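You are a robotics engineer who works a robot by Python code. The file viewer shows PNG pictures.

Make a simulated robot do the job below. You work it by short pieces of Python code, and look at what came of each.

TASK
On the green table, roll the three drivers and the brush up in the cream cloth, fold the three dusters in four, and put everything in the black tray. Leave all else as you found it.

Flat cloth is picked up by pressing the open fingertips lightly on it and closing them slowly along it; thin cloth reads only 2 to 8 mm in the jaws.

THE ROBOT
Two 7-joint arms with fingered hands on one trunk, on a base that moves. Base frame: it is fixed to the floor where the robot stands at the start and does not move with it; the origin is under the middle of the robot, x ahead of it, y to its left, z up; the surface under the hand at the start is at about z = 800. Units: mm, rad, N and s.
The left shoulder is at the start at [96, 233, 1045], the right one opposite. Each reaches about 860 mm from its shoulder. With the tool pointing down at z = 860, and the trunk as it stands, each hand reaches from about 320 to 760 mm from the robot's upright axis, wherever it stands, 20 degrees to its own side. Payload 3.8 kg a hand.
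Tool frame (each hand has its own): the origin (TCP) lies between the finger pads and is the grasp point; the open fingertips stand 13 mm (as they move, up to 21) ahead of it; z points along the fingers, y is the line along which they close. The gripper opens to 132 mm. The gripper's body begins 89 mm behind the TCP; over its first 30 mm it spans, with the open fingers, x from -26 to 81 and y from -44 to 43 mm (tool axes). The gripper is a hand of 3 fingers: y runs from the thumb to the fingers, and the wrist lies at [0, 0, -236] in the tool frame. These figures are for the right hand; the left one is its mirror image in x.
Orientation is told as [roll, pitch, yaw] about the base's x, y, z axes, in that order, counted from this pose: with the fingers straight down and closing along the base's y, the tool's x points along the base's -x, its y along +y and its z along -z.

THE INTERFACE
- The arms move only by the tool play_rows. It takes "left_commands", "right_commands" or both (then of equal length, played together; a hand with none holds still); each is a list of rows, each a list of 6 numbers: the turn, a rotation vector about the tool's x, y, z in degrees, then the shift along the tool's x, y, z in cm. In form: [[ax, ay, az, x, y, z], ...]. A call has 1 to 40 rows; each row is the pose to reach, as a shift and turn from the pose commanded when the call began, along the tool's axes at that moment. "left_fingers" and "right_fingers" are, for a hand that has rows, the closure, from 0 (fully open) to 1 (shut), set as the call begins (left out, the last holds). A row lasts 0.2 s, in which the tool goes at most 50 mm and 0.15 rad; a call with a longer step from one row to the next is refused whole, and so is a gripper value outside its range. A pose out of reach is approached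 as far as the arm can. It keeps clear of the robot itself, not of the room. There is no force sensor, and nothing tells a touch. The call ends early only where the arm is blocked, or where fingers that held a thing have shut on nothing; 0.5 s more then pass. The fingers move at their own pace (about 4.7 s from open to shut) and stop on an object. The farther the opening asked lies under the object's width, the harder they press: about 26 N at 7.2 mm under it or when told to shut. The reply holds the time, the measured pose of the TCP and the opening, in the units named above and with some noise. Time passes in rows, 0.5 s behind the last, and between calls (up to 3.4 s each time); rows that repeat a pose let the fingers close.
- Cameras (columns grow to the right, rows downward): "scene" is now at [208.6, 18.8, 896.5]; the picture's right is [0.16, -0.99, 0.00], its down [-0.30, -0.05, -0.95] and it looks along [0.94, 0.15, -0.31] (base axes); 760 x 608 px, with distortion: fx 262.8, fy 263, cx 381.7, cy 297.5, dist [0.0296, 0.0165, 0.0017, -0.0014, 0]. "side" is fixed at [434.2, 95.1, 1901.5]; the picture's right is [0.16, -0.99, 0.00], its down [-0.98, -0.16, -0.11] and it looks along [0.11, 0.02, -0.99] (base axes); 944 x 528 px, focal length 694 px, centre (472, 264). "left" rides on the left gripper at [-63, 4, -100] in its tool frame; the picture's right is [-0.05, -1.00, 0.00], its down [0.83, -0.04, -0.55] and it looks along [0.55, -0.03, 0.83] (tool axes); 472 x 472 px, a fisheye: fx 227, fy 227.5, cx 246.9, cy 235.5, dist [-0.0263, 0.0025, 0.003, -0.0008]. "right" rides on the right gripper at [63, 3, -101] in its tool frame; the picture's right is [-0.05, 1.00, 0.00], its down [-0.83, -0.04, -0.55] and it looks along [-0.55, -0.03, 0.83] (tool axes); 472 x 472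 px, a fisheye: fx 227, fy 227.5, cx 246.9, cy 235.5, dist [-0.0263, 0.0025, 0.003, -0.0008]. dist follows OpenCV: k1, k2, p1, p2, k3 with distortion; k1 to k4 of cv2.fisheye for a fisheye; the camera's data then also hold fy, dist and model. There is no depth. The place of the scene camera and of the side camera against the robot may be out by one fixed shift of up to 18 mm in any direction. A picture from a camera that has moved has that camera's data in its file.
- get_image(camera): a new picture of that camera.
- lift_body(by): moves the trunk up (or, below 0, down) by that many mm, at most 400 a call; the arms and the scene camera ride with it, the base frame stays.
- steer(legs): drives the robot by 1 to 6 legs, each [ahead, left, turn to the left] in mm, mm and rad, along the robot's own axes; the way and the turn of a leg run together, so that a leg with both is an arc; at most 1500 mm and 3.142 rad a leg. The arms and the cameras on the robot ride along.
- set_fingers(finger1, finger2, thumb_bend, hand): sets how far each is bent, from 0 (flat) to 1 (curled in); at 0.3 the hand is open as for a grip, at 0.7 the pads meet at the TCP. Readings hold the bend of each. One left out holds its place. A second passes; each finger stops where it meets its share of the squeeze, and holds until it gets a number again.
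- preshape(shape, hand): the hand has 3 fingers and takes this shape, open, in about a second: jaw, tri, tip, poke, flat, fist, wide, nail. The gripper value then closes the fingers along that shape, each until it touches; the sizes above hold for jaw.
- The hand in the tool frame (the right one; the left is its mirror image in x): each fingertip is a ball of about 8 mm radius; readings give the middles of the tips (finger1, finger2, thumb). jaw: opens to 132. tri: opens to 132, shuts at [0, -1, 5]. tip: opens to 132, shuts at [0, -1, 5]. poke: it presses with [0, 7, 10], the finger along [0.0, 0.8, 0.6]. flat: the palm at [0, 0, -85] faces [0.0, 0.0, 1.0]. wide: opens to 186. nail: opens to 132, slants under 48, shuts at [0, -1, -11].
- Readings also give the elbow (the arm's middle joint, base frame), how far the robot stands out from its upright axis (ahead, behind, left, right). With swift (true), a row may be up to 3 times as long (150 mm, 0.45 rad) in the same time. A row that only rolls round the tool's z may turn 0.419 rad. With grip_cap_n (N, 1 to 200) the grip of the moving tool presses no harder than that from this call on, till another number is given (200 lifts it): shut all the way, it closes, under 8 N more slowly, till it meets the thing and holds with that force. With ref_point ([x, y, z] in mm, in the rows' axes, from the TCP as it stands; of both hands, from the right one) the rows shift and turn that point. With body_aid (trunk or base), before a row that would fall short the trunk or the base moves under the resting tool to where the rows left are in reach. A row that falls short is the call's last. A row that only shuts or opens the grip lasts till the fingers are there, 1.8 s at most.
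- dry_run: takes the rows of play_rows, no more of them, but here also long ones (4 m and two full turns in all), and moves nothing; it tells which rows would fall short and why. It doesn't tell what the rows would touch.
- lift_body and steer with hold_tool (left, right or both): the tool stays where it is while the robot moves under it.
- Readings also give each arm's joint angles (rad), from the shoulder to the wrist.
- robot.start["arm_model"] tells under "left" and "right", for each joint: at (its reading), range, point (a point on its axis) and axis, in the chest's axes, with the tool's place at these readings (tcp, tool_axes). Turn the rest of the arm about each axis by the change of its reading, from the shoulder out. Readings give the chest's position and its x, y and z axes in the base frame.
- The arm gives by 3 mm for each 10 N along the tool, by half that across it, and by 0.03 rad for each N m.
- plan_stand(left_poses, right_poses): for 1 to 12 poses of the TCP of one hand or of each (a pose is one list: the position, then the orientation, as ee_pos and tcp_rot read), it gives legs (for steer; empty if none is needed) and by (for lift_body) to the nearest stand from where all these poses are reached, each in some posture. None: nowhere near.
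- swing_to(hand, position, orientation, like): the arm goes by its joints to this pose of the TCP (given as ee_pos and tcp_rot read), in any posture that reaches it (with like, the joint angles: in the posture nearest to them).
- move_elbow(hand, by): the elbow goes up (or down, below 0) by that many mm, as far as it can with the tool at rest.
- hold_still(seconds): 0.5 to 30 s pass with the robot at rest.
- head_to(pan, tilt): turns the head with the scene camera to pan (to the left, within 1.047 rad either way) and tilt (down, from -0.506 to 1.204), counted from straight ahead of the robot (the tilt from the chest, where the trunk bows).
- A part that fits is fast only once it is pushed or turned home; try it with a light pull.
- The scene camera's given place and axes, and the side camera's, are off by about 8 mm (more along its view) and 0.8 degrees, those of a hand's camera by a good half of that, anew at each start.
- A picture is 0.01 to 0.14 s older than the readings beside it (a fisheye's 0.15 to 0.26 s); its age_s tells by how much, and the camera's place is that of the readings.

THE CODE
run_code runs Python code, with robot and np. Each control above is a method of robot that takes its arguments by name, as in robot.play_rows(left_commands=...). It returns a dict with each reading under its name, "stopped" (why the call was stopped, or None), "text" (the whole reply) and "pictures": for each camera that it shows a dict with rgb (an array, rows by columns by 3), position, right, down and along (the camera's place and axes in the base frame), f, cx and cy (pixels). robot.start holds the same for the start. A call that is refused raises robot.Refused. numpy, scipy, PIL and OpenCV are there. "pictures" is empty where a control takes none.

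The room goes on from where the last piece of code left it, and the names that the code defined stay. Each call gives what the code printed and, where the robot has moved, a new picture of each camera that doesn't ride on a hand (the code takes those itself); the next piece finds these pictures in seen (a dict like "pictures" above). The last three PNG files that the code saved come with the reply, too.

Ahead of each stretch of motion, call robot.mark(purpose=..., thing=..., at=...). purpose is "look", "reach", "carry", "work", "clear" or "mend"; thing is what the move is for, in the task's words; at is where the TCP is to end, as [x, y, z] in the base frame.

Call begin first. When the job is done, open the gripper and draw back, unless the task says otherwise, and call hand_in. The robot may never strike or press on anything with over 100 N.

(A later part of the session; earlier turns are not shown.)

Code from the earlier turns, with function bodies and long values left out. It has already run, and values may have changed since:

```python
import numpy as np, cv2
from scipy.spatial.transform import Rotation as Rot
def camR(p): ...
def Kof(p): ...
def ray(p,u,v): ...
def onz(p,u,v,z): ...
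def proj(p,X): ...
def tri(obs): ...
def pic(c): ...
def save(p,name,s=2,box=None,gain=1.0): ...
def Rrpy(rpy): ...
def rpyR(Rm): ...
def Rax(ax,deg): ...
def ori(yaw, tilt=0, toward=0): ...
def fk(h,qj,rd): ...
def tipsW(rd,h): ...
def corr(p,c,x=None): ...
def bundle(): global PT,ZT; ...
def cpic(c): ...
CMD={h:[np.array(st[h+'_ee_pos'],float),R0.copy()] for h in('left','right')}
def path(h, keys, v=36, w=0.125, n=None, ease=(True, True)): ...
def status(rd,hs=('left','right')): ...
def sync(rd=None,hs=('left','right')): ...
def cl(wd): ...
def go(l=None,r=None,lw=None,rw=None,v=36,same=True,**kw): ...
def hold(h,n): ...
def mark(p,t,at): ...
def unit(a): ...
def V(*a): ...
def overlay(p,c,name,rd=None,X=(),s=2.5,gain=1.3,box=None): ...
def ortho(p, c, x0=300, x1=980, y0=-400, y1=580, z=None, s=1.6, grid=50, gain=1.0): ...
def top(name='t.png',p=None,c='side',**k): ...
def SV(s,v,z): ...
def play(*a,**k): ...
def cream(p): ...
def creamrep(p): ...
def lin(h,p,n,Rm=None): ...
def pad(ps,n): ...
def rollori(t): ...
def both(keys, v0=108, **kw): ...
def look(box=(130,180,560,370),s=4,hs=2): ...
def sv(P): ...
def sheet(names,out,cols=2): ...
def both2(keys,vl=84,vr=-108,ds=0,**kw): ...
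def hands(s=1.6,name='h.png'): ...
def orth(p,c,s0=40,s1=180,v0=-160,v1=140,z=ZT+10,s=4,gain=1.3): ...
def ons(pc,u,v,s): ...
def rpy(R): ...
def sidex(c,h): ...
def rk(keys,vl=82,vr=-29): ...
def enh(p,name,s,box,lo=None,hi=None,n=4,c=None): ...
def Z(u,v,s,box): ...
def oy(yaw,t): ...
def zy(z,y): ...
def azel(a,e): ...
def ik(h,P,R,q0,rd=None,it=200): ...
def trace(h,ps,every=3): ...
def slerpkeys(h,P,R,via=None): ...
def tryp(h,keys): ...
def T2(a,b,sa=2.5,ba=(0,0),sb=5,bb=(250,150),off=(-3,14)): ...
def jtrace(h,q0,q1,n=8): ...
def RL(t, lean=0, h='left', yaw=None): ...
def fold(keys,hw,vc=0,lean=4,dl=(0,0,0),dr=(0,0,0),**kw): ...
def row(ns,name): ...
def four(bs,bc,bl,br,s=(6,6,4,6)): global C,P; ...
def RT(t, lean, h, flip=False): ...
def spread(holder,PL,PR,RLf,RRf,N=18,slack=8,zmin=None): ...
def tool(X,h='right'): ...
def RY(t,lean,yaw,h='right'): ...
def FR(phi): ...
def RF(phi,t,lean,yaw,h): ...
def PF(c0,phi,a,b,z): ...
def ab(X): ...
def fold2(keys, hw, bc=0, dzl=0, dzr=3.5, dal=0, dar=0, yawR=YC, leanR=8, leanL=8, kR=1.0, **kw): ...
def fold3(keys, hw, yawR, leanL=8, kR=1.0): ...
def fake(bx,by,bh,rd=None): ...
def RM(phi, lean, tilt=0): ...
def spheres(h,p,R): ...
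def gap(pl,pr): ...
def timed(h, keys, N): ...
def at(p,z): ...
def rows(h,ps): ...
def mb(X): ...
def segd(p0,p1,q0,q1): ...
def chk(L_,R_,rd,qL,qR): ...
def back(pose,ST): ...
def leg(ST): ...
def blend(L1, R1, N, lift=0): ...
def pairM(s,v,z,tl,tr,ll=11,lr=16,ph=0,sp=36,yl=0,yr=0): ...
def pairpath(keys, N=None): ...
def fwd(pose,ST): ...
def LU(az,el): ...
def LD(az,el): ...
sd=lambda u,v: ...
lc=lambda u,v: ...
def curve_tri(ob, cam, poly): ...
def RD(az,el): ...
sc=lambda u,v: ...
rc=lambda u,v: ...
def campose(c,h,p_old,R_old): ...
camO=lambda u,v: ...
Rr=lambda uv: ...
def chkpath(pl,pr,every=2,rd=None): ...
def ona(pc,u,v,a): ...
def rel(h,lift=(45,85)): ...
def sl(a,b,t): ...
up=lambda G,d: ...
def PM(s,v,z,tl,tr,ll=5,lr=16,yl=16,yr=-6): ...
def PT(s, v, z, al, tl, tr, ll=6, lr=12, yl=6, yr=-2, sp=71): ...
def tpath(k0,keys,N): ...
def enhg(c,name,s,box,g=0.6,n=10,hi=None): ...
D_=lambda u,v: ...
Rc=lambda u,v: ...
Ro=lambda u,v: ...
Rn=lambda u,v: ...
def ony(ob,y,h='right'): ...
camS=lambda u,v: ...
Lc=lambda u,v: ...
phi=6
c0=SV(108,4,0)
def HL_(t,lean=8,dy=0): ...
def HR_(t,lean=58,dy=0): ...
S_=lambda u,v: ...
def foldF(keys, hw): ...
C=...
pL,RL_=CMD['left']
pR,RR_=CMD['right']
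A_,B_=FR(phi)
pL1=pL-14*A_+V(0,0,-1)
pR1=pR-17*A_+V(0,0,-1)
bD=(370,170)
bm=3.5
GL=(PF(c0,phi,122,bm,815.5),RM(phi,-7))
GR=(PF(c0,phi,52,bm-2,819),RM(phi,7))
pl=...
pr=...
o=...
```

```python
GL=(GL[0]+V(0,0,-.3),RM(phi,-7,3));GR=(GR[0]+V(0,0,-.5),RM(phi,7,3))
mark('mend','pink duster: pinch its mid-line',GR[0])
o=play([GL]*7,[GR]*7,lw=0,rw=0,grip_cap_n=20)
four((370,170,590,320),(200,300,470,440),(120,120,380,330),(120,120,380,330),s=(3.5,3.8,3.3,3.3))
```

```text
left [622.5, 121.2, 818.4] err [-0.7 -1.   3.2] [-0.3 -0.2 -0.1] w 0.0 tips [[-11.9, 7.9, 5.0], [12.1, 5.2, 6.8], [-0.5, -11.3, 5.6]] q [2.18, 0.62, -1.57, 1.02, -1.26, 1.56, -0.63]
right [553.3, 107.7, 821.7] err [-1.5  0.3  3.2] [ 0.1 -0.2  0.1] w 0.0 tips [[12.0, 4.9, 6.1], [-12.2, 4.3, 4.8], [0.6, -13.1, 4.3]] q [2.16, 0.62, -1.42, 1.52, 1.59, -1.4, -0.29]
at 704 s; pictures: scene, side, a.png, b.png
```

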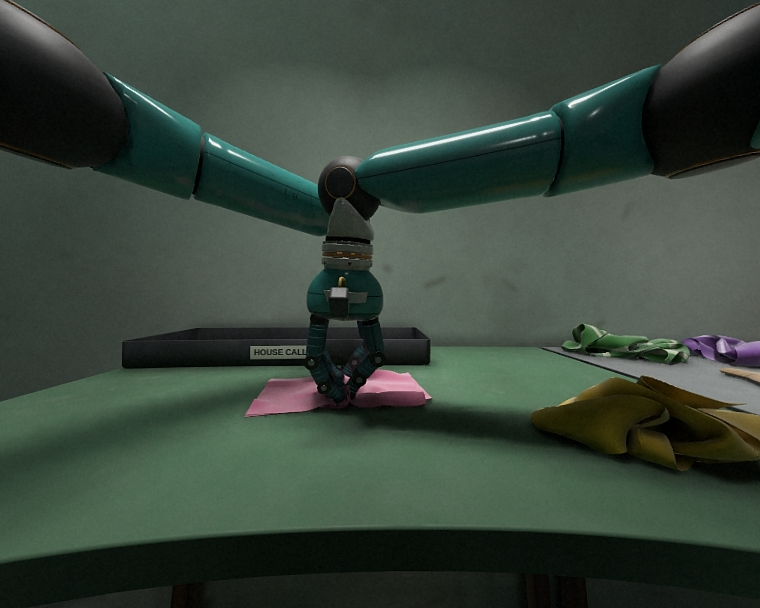

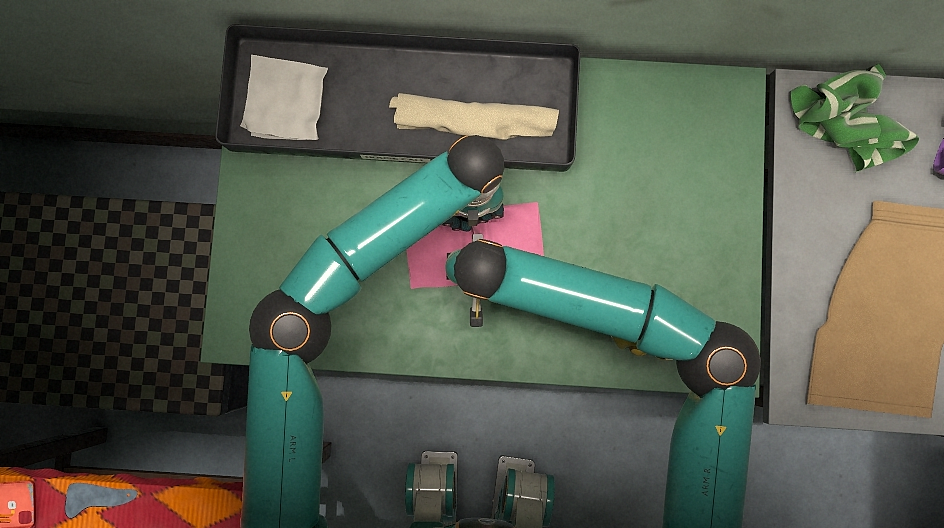

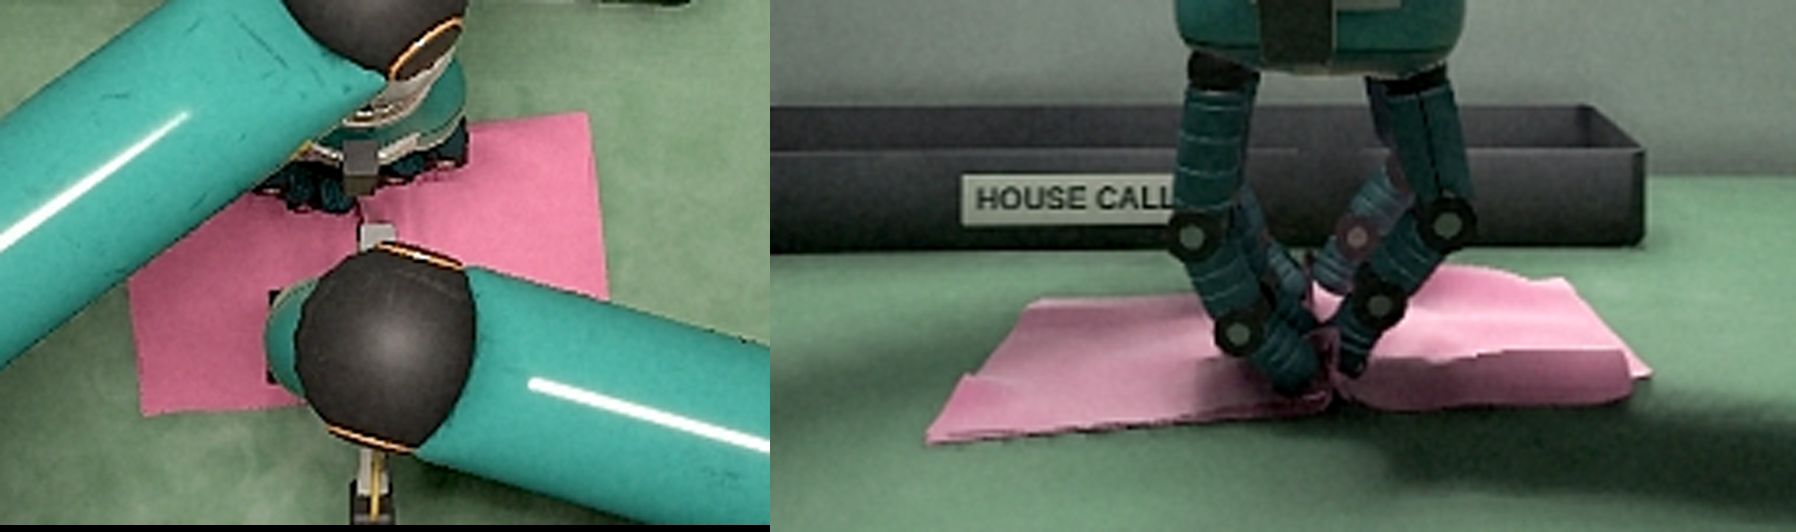

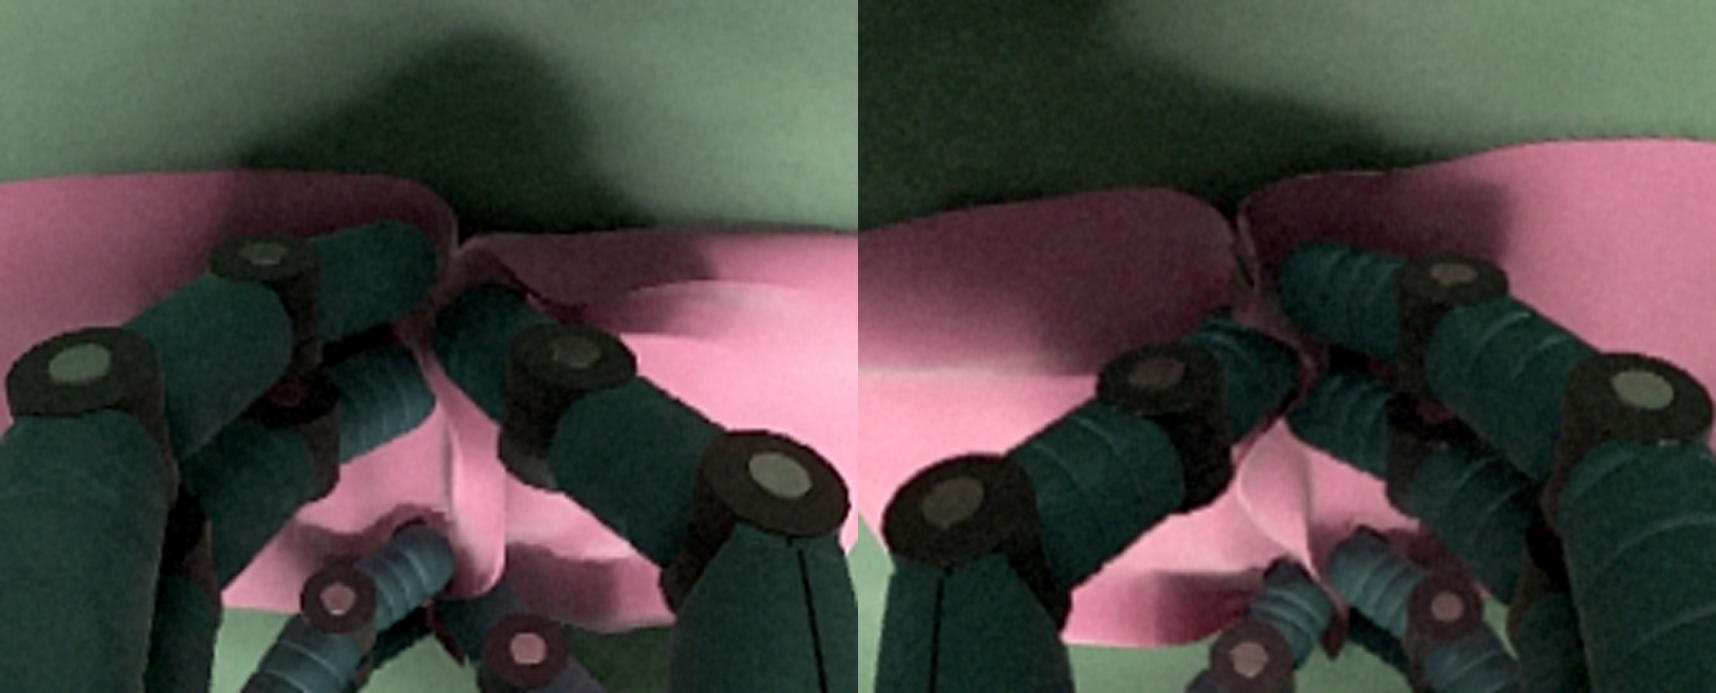

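```python
pl=timed('left',[(2,*up(GL,12)),(7,*up(GL,95)),(11,*up(GL,160))],11);pr=timed('right',[(2,*up(GR,12)),(7,*up(GR,95)),(11,*up(GR,160))],11)
mark('mend','pink duster: lift its mid-line so that it folds in four',pr[-1][0])
o=play(pl,pr)
```

```text
left [622.3, 121.0, 975.6] err [-0.9 -1.2  0.4] [-0.1  0.1 -0. ] w 0.0 tips [[-11.7, 5.7, 5.1], [11.9, 2.5, 6.1], [-0.2, -9.8, 3.8]] q [2.42, 0.59, -1.52, 0.81, -1.17, 1.84, -0.71]
right [554.2, 107.4, 978.9] err [-0.6 -0.   0.4] [-0.  -0.   0.3] w 0.0 tips [[11.2, 2.9, 4.8], [-11.8, 1.7, 4.7], [-0.4, -9.9, 3.1]] q [2.4, 0.64, -1.31, 1.37, 1.8, -1.63, -0.39]
at 707 s; pictures: scene, side
```

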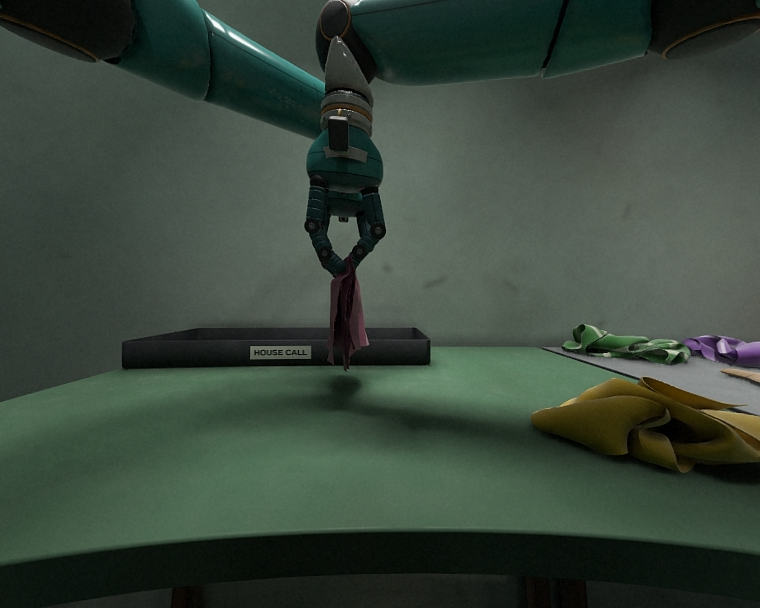

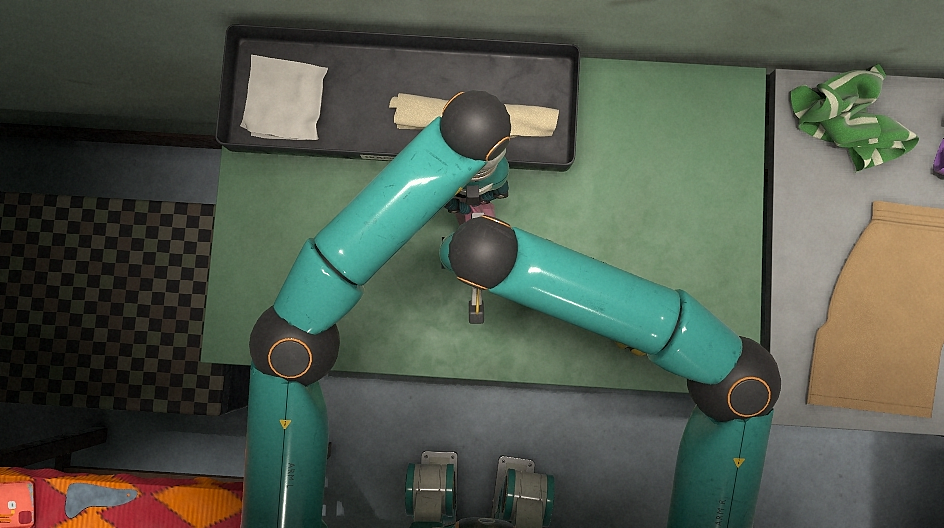

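```python
four((370,170,590,320),(280,230,410,400),(120,50,380,330),(120,50,380,330),s=(3,6,3.3,3.3))
```

```text
at 708 s; pictures: a.png, b.png
```

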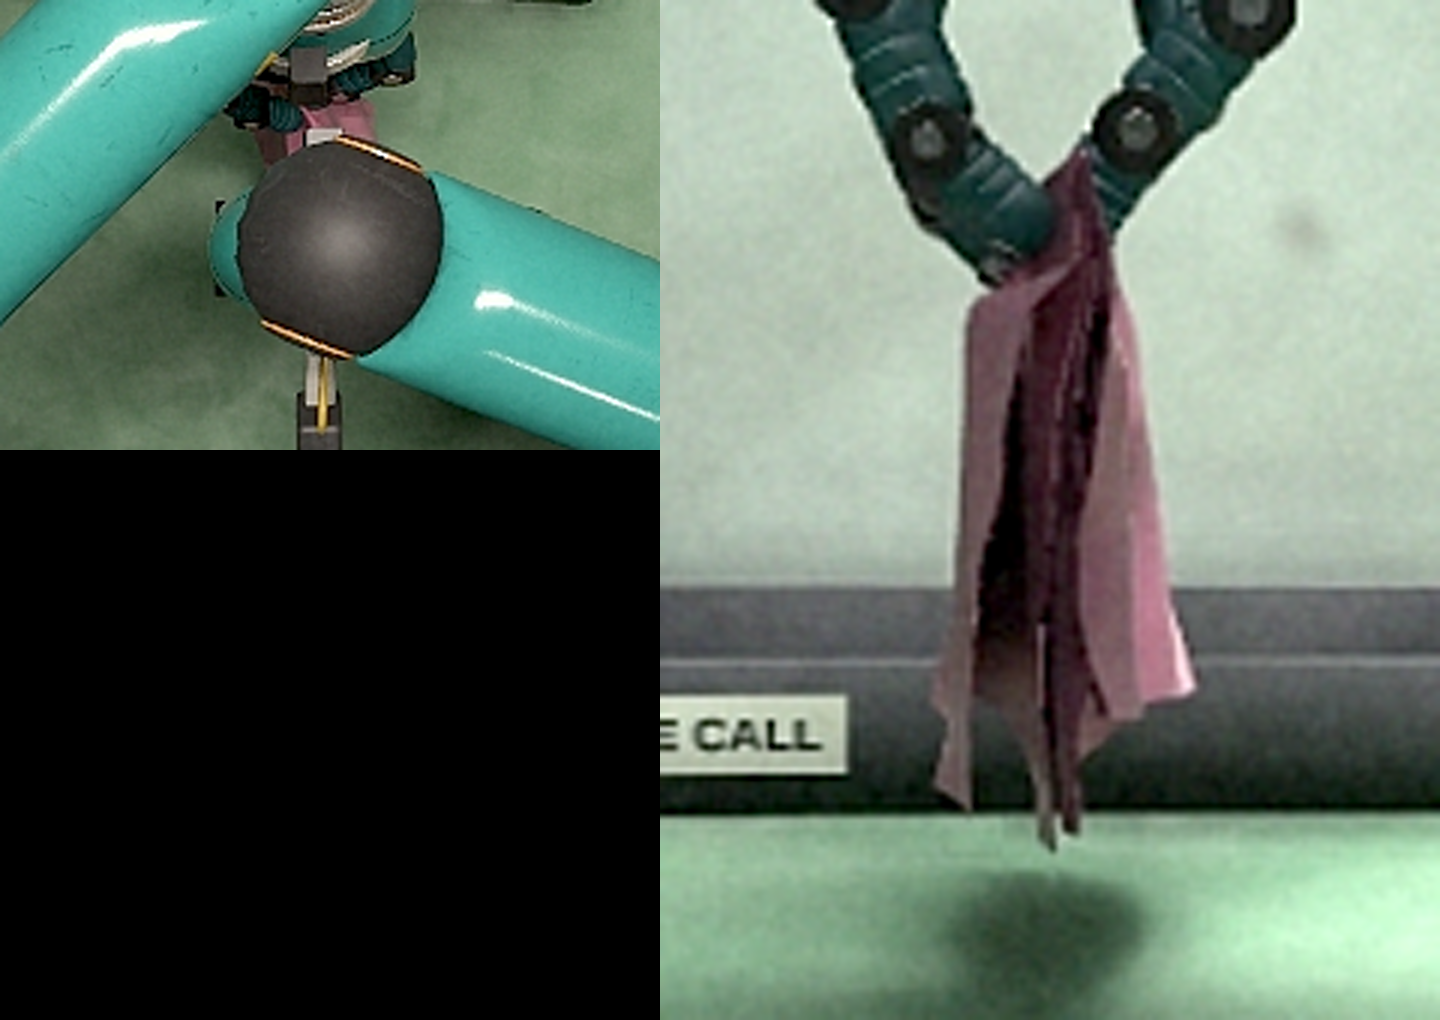

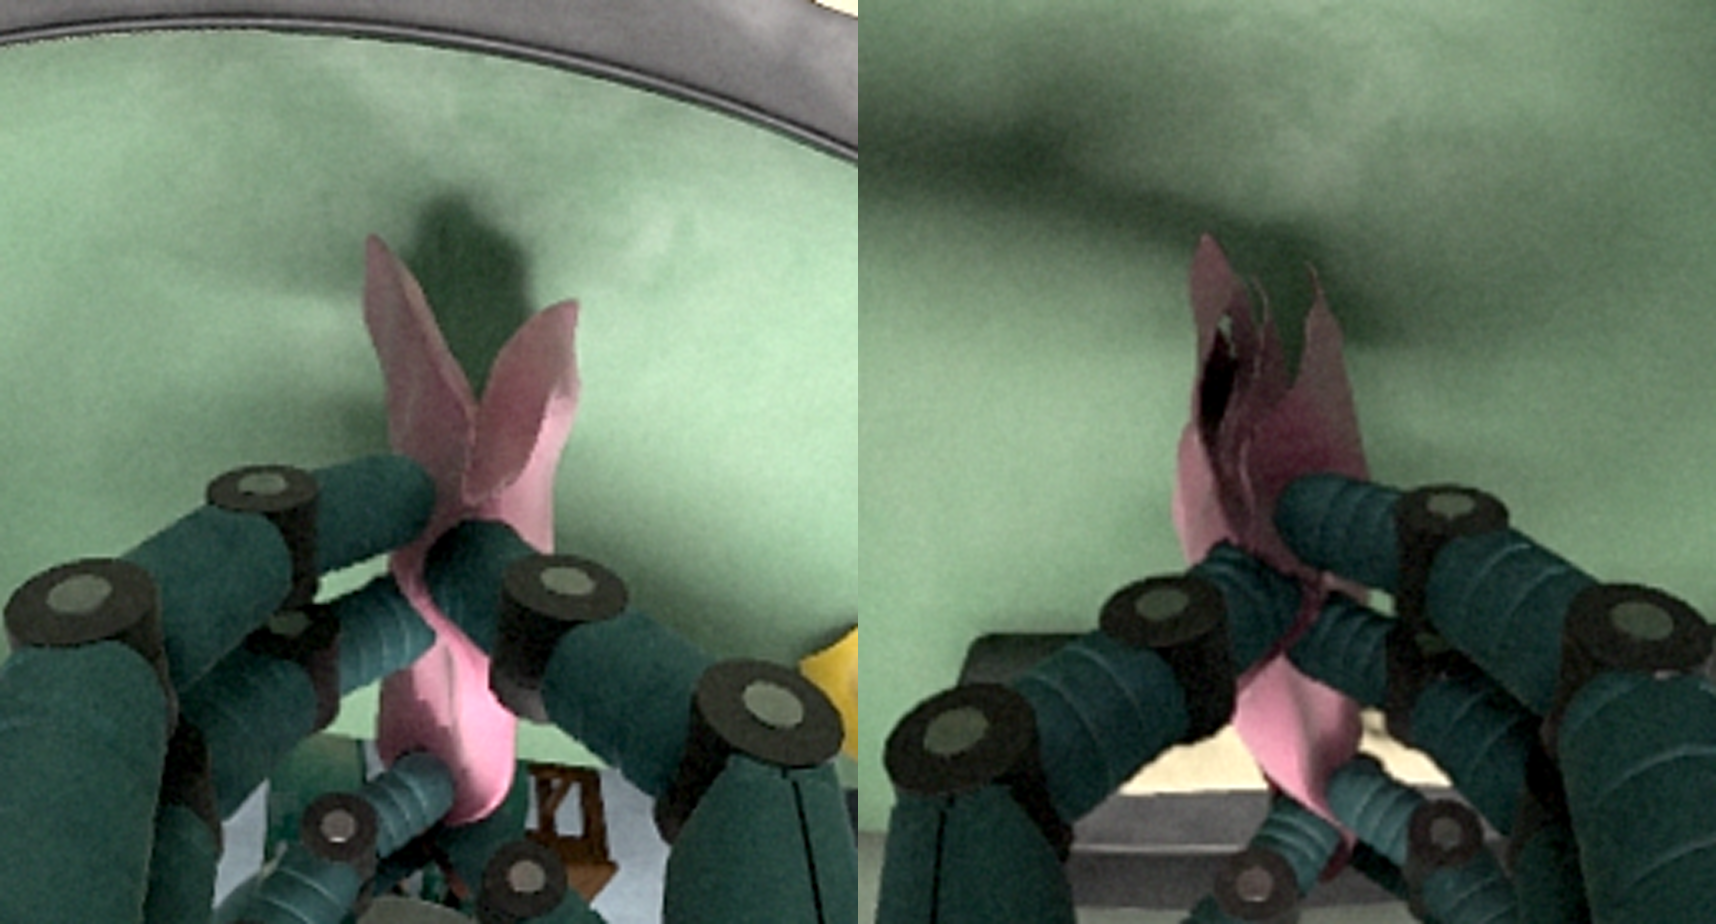

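```python
S_=lambda u,v:(C['scene'],*Z(u-660,v,6,(280,230)));Lc=lambda u,v:(C['left'],*Z(u,v,3.3,(120,50)));Rc=lambda u,v:(C['right'],*Z(u-858,v,3.3,(120,50)))
for n,obs in [('far L',[S_(932,700),Lc(372,235)]),('far R',[S_(1197,690),Lc(577,300)]),('outer L',[S_(968,808),Rc(1310,265)]),('inner',[S_(1052,850),Rc(1257,278)]),('outer R',[S_(1115,720),Rc(1205,232)])]:
    X,r=tri(obs);print(n,ab(X),np.round(r,1))
def PM(s,v,z,tl,tr,ll=5,lr=16,yl=16,yr=-6): return pairM(s,v,z,tl,tr,ll=ll,lr=lr,yl=yl,yr=yr,sp=34.8)
ST=(130,100,0.11)
Lc_,Rc_=PM(338,296,1002,10,25,ll=6,lr=14,yl=10,yr=-4)
pl,pr=blend(back(Lc_,ST),back(Rc_,ST),12);print(gap(pl,pr));chkpath(pl,pr,4)
o=play(pl,pr,dry=True)
if 'every row' in o['text']:
    mark('carry','pink duster to the black tray',Rc_[0])
    o=play(pl,pr)
    o=robot.steer(legs=[leg(ST)]);LAST=o;sync(LAST);print(o['stopped'],LAST['robot x, y, heading'],sv(CMD['left'][0]),sv(CMD['right'][0]))
```

```text
far L [149.   27.2 856.4] [2.6 2.6]
far R [135.9 -37.8 859.9] [3. 3.]
outer L [ 28.6  10.6 858.3] [0.8 0.8]
inner [ 34.3  -5.  848. ] [1.2 1.2]
outer R [ 12.7 -17.3 877.9] [1. 1.]
[10, 9, 9, 9, 9, 9, 10, 11, 12, 13, 13, 13]
3 d 70 Lq4 0.94 q6 1.81 e 0.000 | Rq4 1.25 e 0.000 | arms 87 hands 9 q7 [-0.7 -0.3] Rq6 -1.55
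7 d 70 Lq4 1.08 q6 1.77 e 0.000 | Rq4 1.05 e 0.000 | arms 90 hands 11 q7 [-0.8 -0.2] Rq6 -1.40
11 d 70 Lq4 1.13 q6 1.73 e 0.000 | Rq4 0.89 e 0.000 | arms 91 hands 13 q7 [-0.8 -0.2] Rq6 -1.29
every row is in reach
left fingertips at the last pose, as now bent (base frame): [[656.0, 313.0, 1000.0], [633.0, 306.0, 995.0], [647.0, 295.0, 997.0]]
right fingertips at the last pose, as now bent (base frame): [[565.0, 307.0, 1000.0], [588.0, 303.0, 1005.0], [576.0, 293.0, 999.0]]
left [644.1, 303.9, 1002.4] err [-1.  -0.6  0.4] [-0.  -0.1 -0.2] w 0.0 tips [[-11.7, 5.7, 5.1], [11.9, 2.5, 6.1], [-0.2, -9.5, 4.1]] q [2.46, 1.01, -1.62, 1.14, -1.37, 1.73, -0.82]
right [575.2, 300.8, 1005.4] err [-0.4  0.  -0.1] [-0.3  0.1 -0. ] w 0.0 tips [[11.2, 2.9, 4.8], [-11.7, 2.3, 6.4], [-0.4, -9.9, 3.1]] q [2.44, 0.25, -1.24, 0.88, 1.68, -1.31, -0.22]
None [133.1, 107.1, 0.119] [ 369.8  302.5 1002.3] [ 300.5  302.4 1005.5]
at 713 s; pictures: scene, side
```

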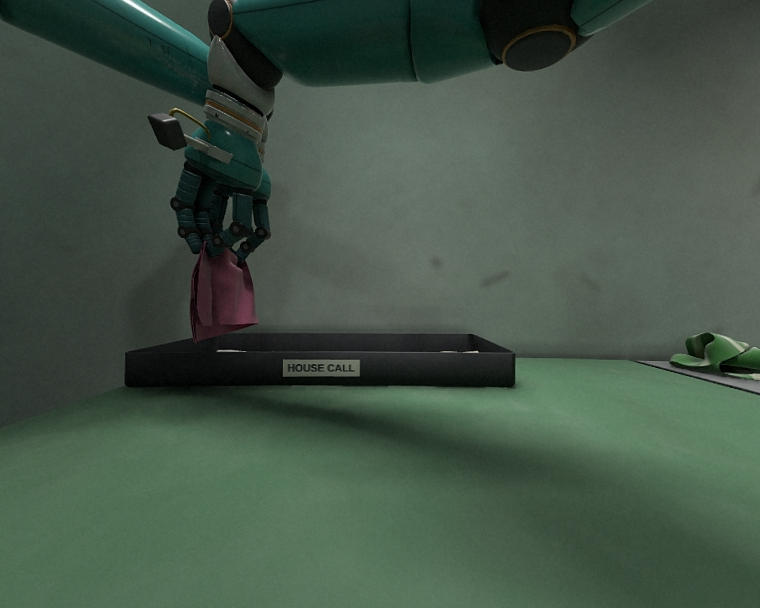

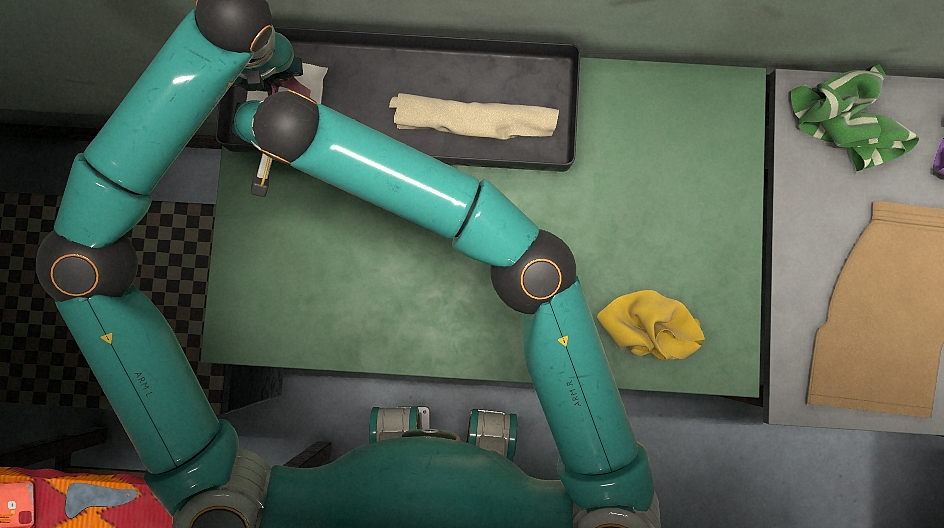

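```python
four((220,30,420,190),(150,230,280,370),(100,60,380,300),(120,60,380,300),s=(3,7,3.2,3.2))
```

```text
at 715 s; pictures: a.png, b.png
```

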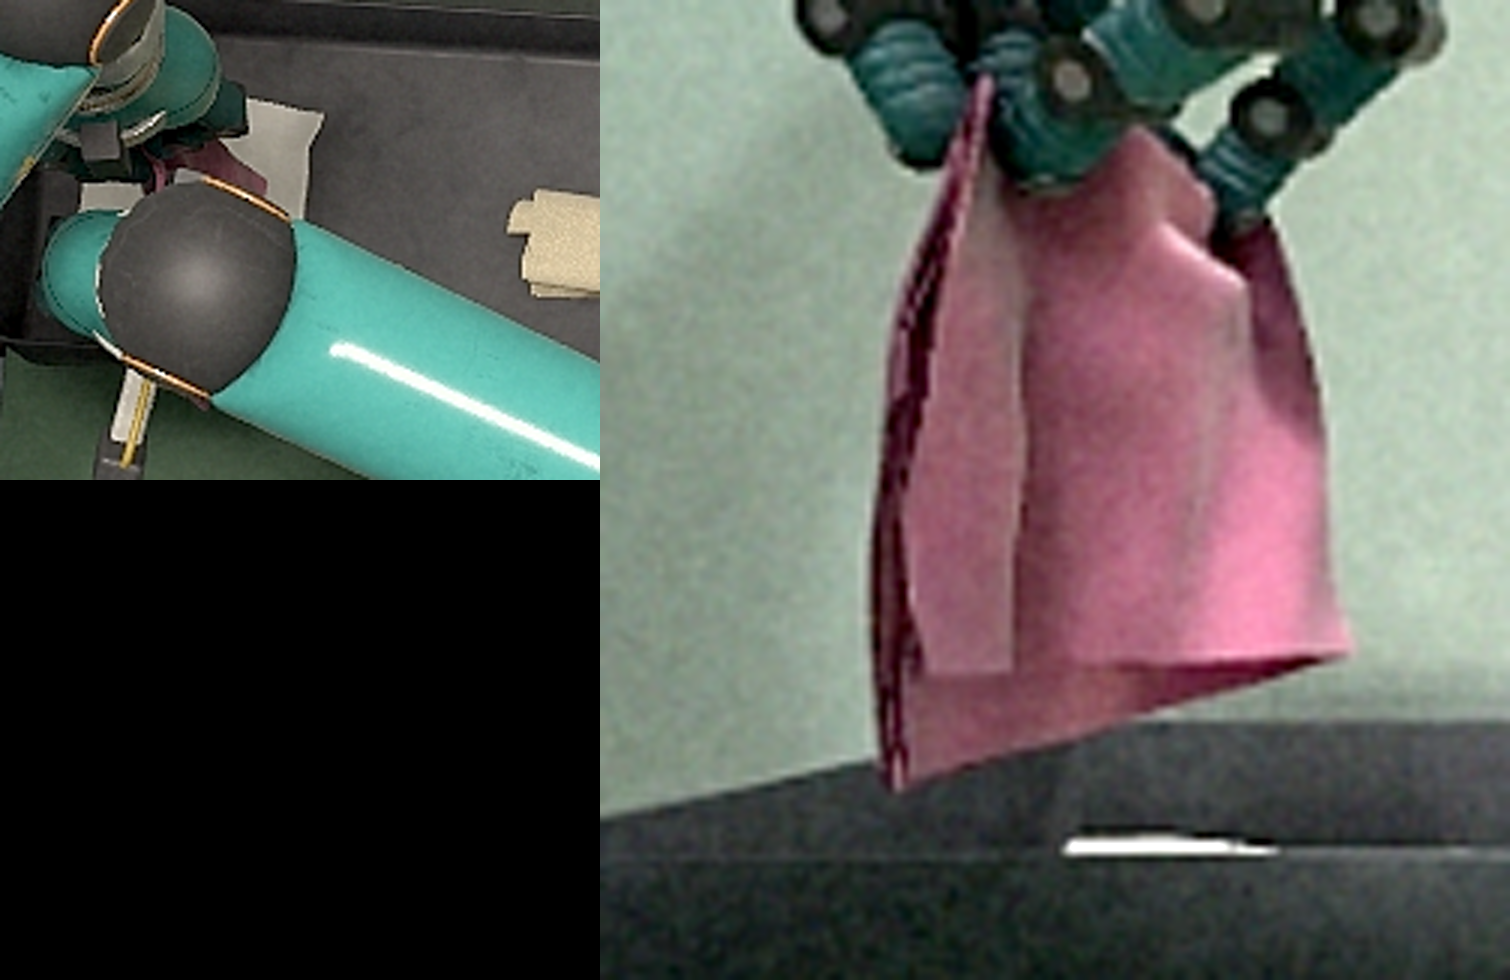

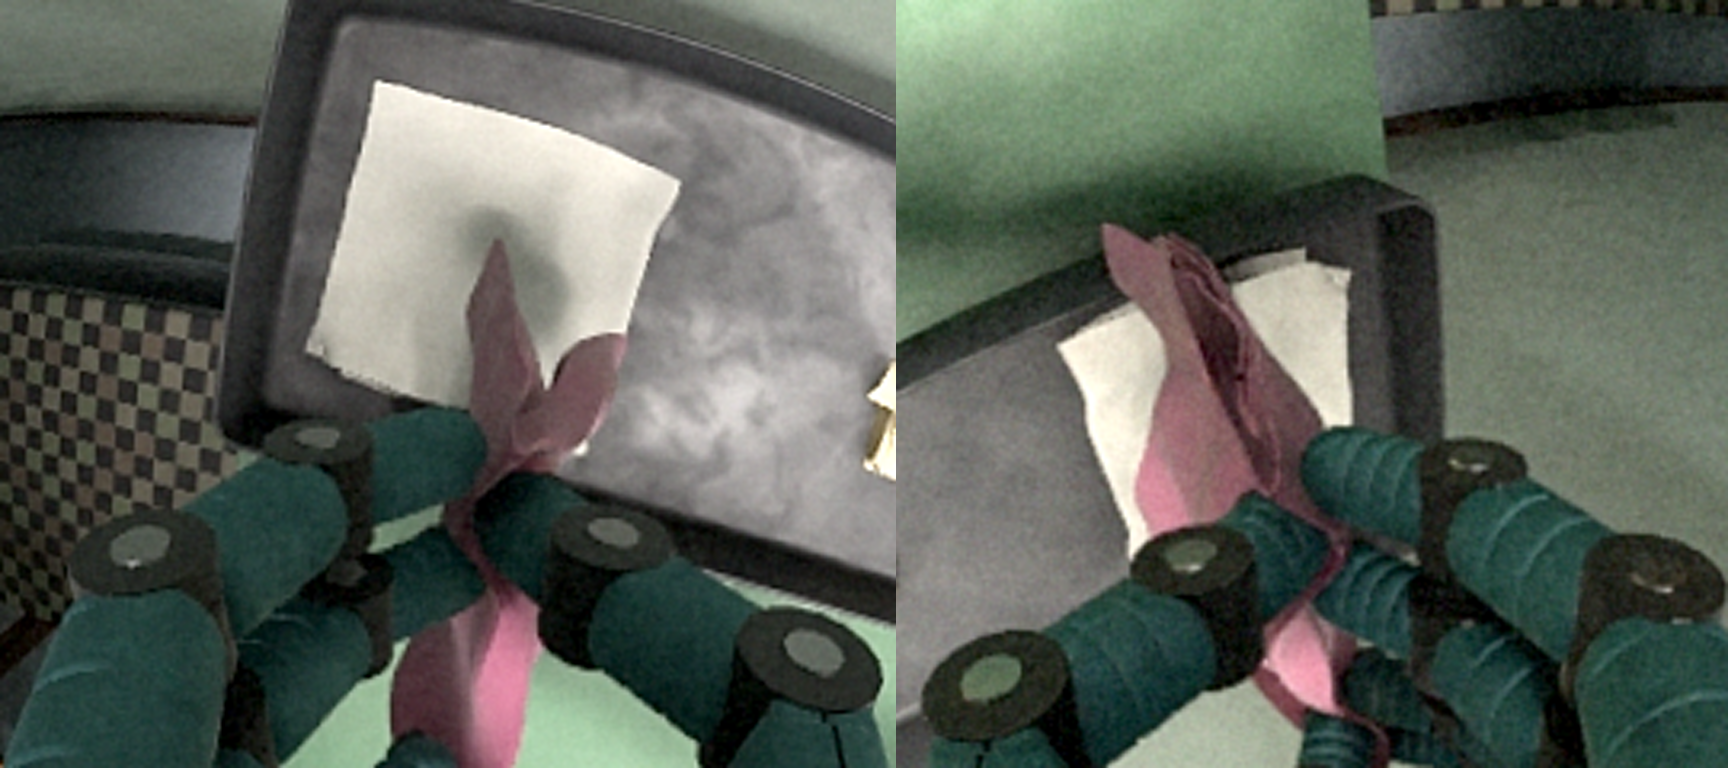

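```python
qL=np.array(LAST['left_joint angles']);qR=np.array(LAST['right_joint angles'])
def lay(keys):
    return pairpath([(k[0],*PM(*k[1:6],ll=k[6],lr=k[7],yl=k[8],yr=k[9])) for k in keys])
keys=[(4,390,301,990,11,28,3,17,14,-5),(7,406,303,958,12,30,1,19,16,-6),(9.5,406,296,935,12,30,1,19,16,-6),(12.5,406,263,924,13,30,1,19,16,-6),(15,406,232,913,14,30,1,19,16,-6),(17.3,406,206,893,15,30,1,19,16,-6),(19.7,406,186,865,17,29,1,19,16,-6),(22,406,177,843,18,28,1,19,16,-6),(24,406,174,830,18,27,1,19,16,-6)]
pl,pr=lay(keys);chkpath(pl,pr,2)
print('left cam s',max(sv(p+R@V(-63,4,-100))[0] for p,R in pl),'right cam',[sv(p+R@V(63,3,-101)) for p,R in pr[-1:]])
c_,r_=spheres('right',*pr[-1]);print('right low',[(sv(c).tolist(),r) for c,r in zip(c_,r_) if c[2]-r<856])
o=play(pl,pr,dry=True)
```

```text
1 d 70 Lq4 0.83 q6 1.75 e 0.000 | Rq4 0.76 e 0.000 | arms 86 hands 15 q7 [-0.9 -0.3] Rq6 -1.27
3 d 70 Lq4 0.51 q6 1.77 e 0.000 | Rq4 0.69 e 0.000 | arms 74 hands 16 q7 [-1.1 -0.3] Rq6 -1.22
5 d 70 Lq4 0.31 q6 1.78 e 0.019 | Rq4 0.72 e 0.000 | arms 53 hands 17 q7 [-1.1 -0.3] Rq6 -1.15
7 d 70 Lq4 0.30 q6 1.77 e 0.017 | Rq4 0.77 e 0.000 | arms 55 hands 17 q7 [-1.1 -0.3] Rq6 -1.10
9 d 70 Lq4 0.19 q6 1.75 e 0.007 | Rq4 0.86 e 0.000 | arms 64 hands 17 q7 [-1.2 -0.2] Rq6 -1.08
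11 d 70 Lq4 0.23 q6 1.74 e 0.009 | Rq4 0.99 e 0.000 | arms 64 hands 17 q7 [-1.1 -0.2] Rq6 -1.07
13 d 70 Lq4 0.29 q6 1.74 e 0.017 | Rq4 1.11 e 0.000 | arms 63 hands 18 q7 [-1.  -0.1] Rq6 -1.05
15 d 70 Lq4 0.29 q6 1.74 e 0.024 | Rq4 1.22 e 0.000 | arms 67 hands 18 q7 [-1.  -0.1] Rq6 -1.03
17 d 70 Lq4 0.29 q6 1.72 e 0.031 | Rq4 1.30 e 0.000 | arms 69 hands 18 q7 [-0.9 -0.1] Rq6 -1.00
19 d 70 Lq4 0.29 q6 1.69 e 0.039 | Rq4 1.34 e 0.000 | arms 65 hands 17 q7 [-0.9 -0.1] Rq6 -0.98
21 d 70 Lq4 0.29 q6 1.67 e 0.044 | Rq4 1.35 e 0.000 | arms 63 hands 16 q7 [-0.9 -0.1] Rq6 -0.97
23 d 70 Lq4 0.29 q6 1.66 e 0.045 | Rq4 1.35 e 0.000 | arms 61 hands 16 q7 [-0.9 -0.1] Rq6 -0.96
left cam s 498.6 right cam [array([279.4, 148.4, 904.8])]
right low [([363.4, 199.9, 840.1], np.float64(10.0)), ([385.9, 194.2, 845.9], np.float64(10.0)), ([369.7, 153.5, 818.9], np.float64(10.0)), ([353.4, 109.8, 839.0], np.float64(13.0))]
left hand would fall short: row 6, 7, 8, 9, 12, 13, 14, 15, 16, 17, 18, 19, 20, 21, 22, 23, 24 (row 6: the arm is stretched; short by 11.0 mm and 0.017 rad; no clear posture reaches the last pose from here; it does with the base 100.0 mm ahead and 0.0 to the left; it does with the tool turned by [-0.105, -0.227, -0.07] rad about the base axes; with body_aid the robot looks for a place from which the rows are in reach)
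left fingertips at the last pose, as now bent (base frame): [[831.0, 303.0, 828.0], [809.0, 292.0, 824.0], [825.0, 285.0, 824.0]]
right fingertips at the last pose, as now bent (base frame): [[743.0, 293.0, 828.0], [766.0, 288.0, 833.0], [753.0, 279.0, 826.0]]
at 715 s; pictures: scene, side
```

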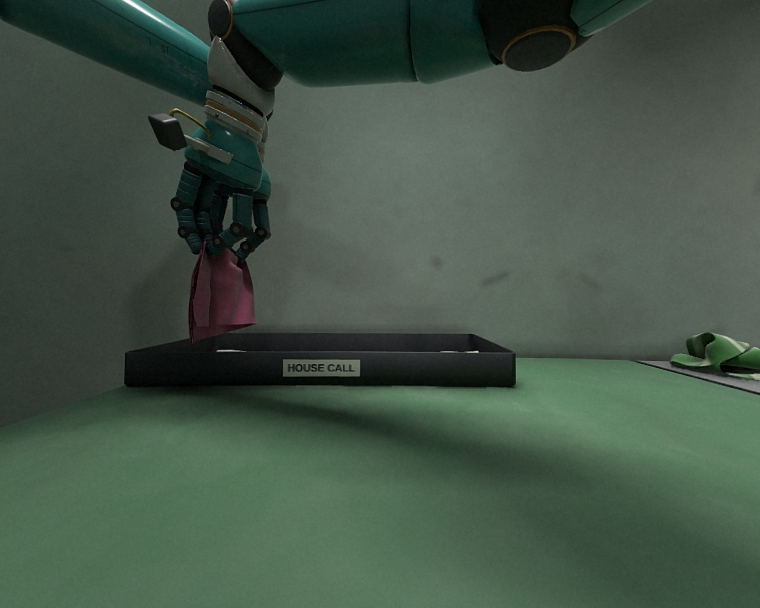

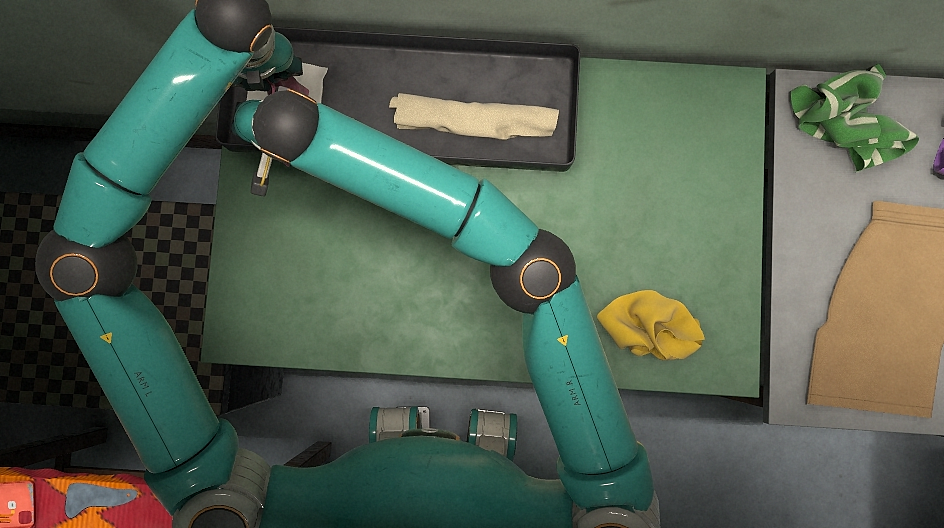

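```python
keys=[(4,388,301,990,10,28,8,18,14,-5),(7,404,303,958,10,30,9,20,16,-6),(9.5,404,296,935,10,30,9,20,16,-6),(12.5,404,263,924,11,30,9,20,16,-6),(15,404,232,913,12,30,9,20,16,-6),(17.3,404,206,893,13,30,9,20,16,-6),(19.7,404,186,865,14,29,9,20,16,-6),(22,404,177,843,15,28,9,20,16,-6),(24,404,174,830,15,28,9,20,16,-6)]
pl,pr=lay(keys);chkpath(pl,pr,2)
o=play(pl,pr,dry=True)
```

```text
1 d 70 Lq4 0.94 q6 1.70 e 0.000 | Rq4 0.79 e 0.000 | arms 90 hands 12 q7 [-0.9 -0.3] Rq6 -1.26
3 d 70 Lq4 0.81 q6 1.68 e 0.000 | Rq4 0.74 e 0.000 | arms 90 hands 10 q7 [-0.9 -0.3] Rq6 -1.21
5 d 70 Lq4 0.77 q6 1.63 e 0.000 | Rq4 0.77 e 0.000 | arms 95 hands 8 q7 [-0.9 -0.2] Rq6 -1.13
7 d 70 Lq4 0.81 q6 1.59 e 0.000 | Rq4 0.82 e 0.000 | arms 99 hands 8 q7 [-0.9 -0.2] Rq6 -1.09
9 d 70 Lq4 0.84 q6 1.56 e 0.000 | Rq4 0.90 e 0.000 | arms 103 hands 8 q7 [-0.8 -0.2] Rq6 -1.07
11 d 70 Lq4 0.83 q6 1.56 e 0.000 | Rq4 1.03 e 0.000 | arms 103 hands 8 q7 [-0.8 -0.1] Rq6 -1.05
13 d 70 Lq4 0.82 q6 1.56 e 0.000 | Rq4 1.14 e 0.000 | arms 103 hands 8 q7 [-0.8 -0.1] Rq6 -1.04
15 d 70 Lq4 0.79 q6 1.56 e 0.000 | Rq4 1.25 e 0.000 | arms 103 hands 8 q7 [-0.7 -0.1] Rq6 -1.02
17 d 70 Lq4 0.77 q6 1.54 e 0.000 | Rq4 1.32 e 0.000 | arms 103 hands 8 q7 [-0.7 -0.1] Rq6 -0.99
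19 d 70 Lq4 0.74 q6 1.52 e 0.000 | Rq4 1.37 e 0.000 | arms 100 hands 8 q7 [-0.7 -0.1] Rq6 -0.97
21 d 70 Lq4 0.72 q6 1.50 e 0.000 | Rq4 1.38 e 0.000 | arms 96 hands 9 q7 [-0.7 -0.1] Rq6 -0.96
23 d 70 Lq4 0.72 q6 1.48 e 0.000 | Rq4 1.39 e 0.000 | arms 97 hands 9 q7 [-0.7 -0.1] Rq6 -0.94
every row is in reach
left fingertips at the last pose, as now bent (base frame): [[829.0, 302.0, 829.0], [808.0, 292.0, 823.0], [823.0, 284.0, 825.0]]
right fingertips at the last pose, as now bent (base frame): [[741.0, 293.0, 828.0], [764.0, 288.0, 834.0], [751.0, 279.0, 826.0]]
at 715 s; pictures: scene, side
```

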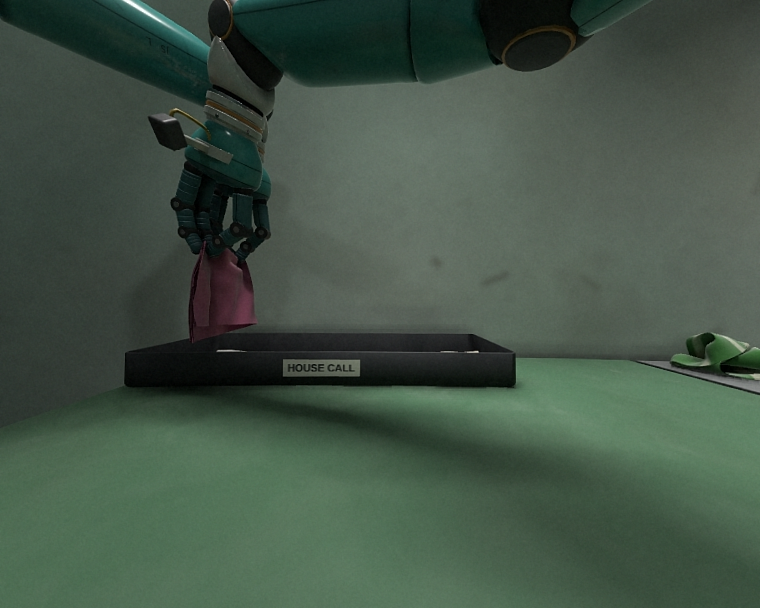

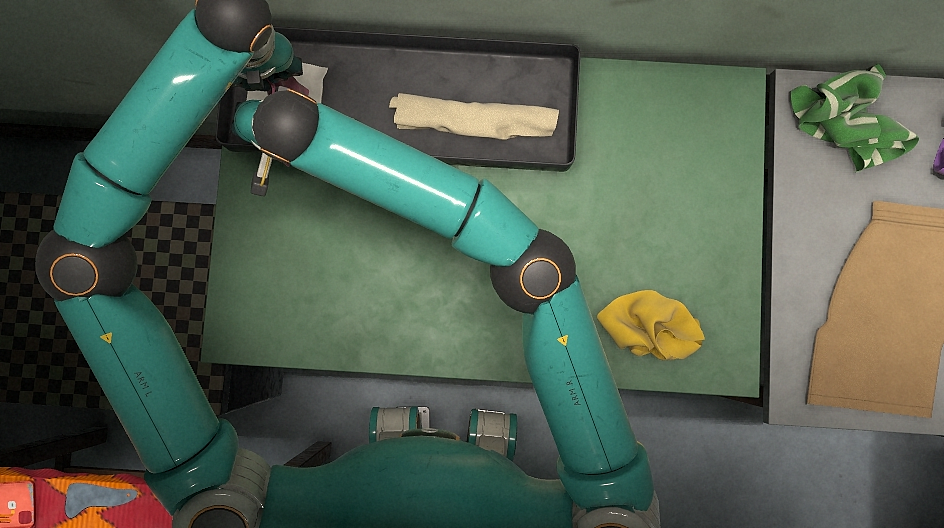

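```python
keys=[k[:6]+(8,)+k[7:] for k in keys[:-2]]+[(22.9,404,178,841,15,28,8,20,16,-6)]
pl,pr=lay(keys);o=play(pl,pr,dry=True)
if 'every row' in o['text']:
    mark('carry','pink duster into the black tray',pr[-1][0])
    o=play(pl,pr)
    four((230,30,450,190),(200,260,400,400),(40,60,420,340),(60,60,440,340),s=(4,4,2.3,2.3))
```

```text
every row is in reach
left fingertips at the last pose, as now bent (base frame): [[829.0, 306.0, 840.0], [808.0, 296.0, 834.0], [823.0, 288.0, 835.0]]
right fingertips at the last pose, as now bent (base frame): [[741.0, 297.0, 839.0], [763.0, 292.0, 845.0], [751.0, 283.0, 837.0]]
left [818.7, 295.3, 840.7] err [-1.3 -0.6 -0.3] [ 0.1  0.2 -0.3] w 0.0 tips [[-12.1, 5.2, 5.9], [11.5, 4.4, 5.8], [-0.2, -9.5, 4.1]] q [2.24, 0.49, -1.67, 0.69, -1.5, 1.52, -0.68]
right [752.2, 290.6, 845.8] err [1.6 0.1 1.3] [ 0.2  0.  -0. ] w 0.0 tips [[11.2, 2.9, 4.8], [-12.4, 1.6, 5.8], [-0.4, -9.9, 3.1]] q [2.09, 0.62, -1.38, 1.37, 1.41, -0.96, -0.06]
at 720 s; pictures: scene, side, a.png, b.png
```

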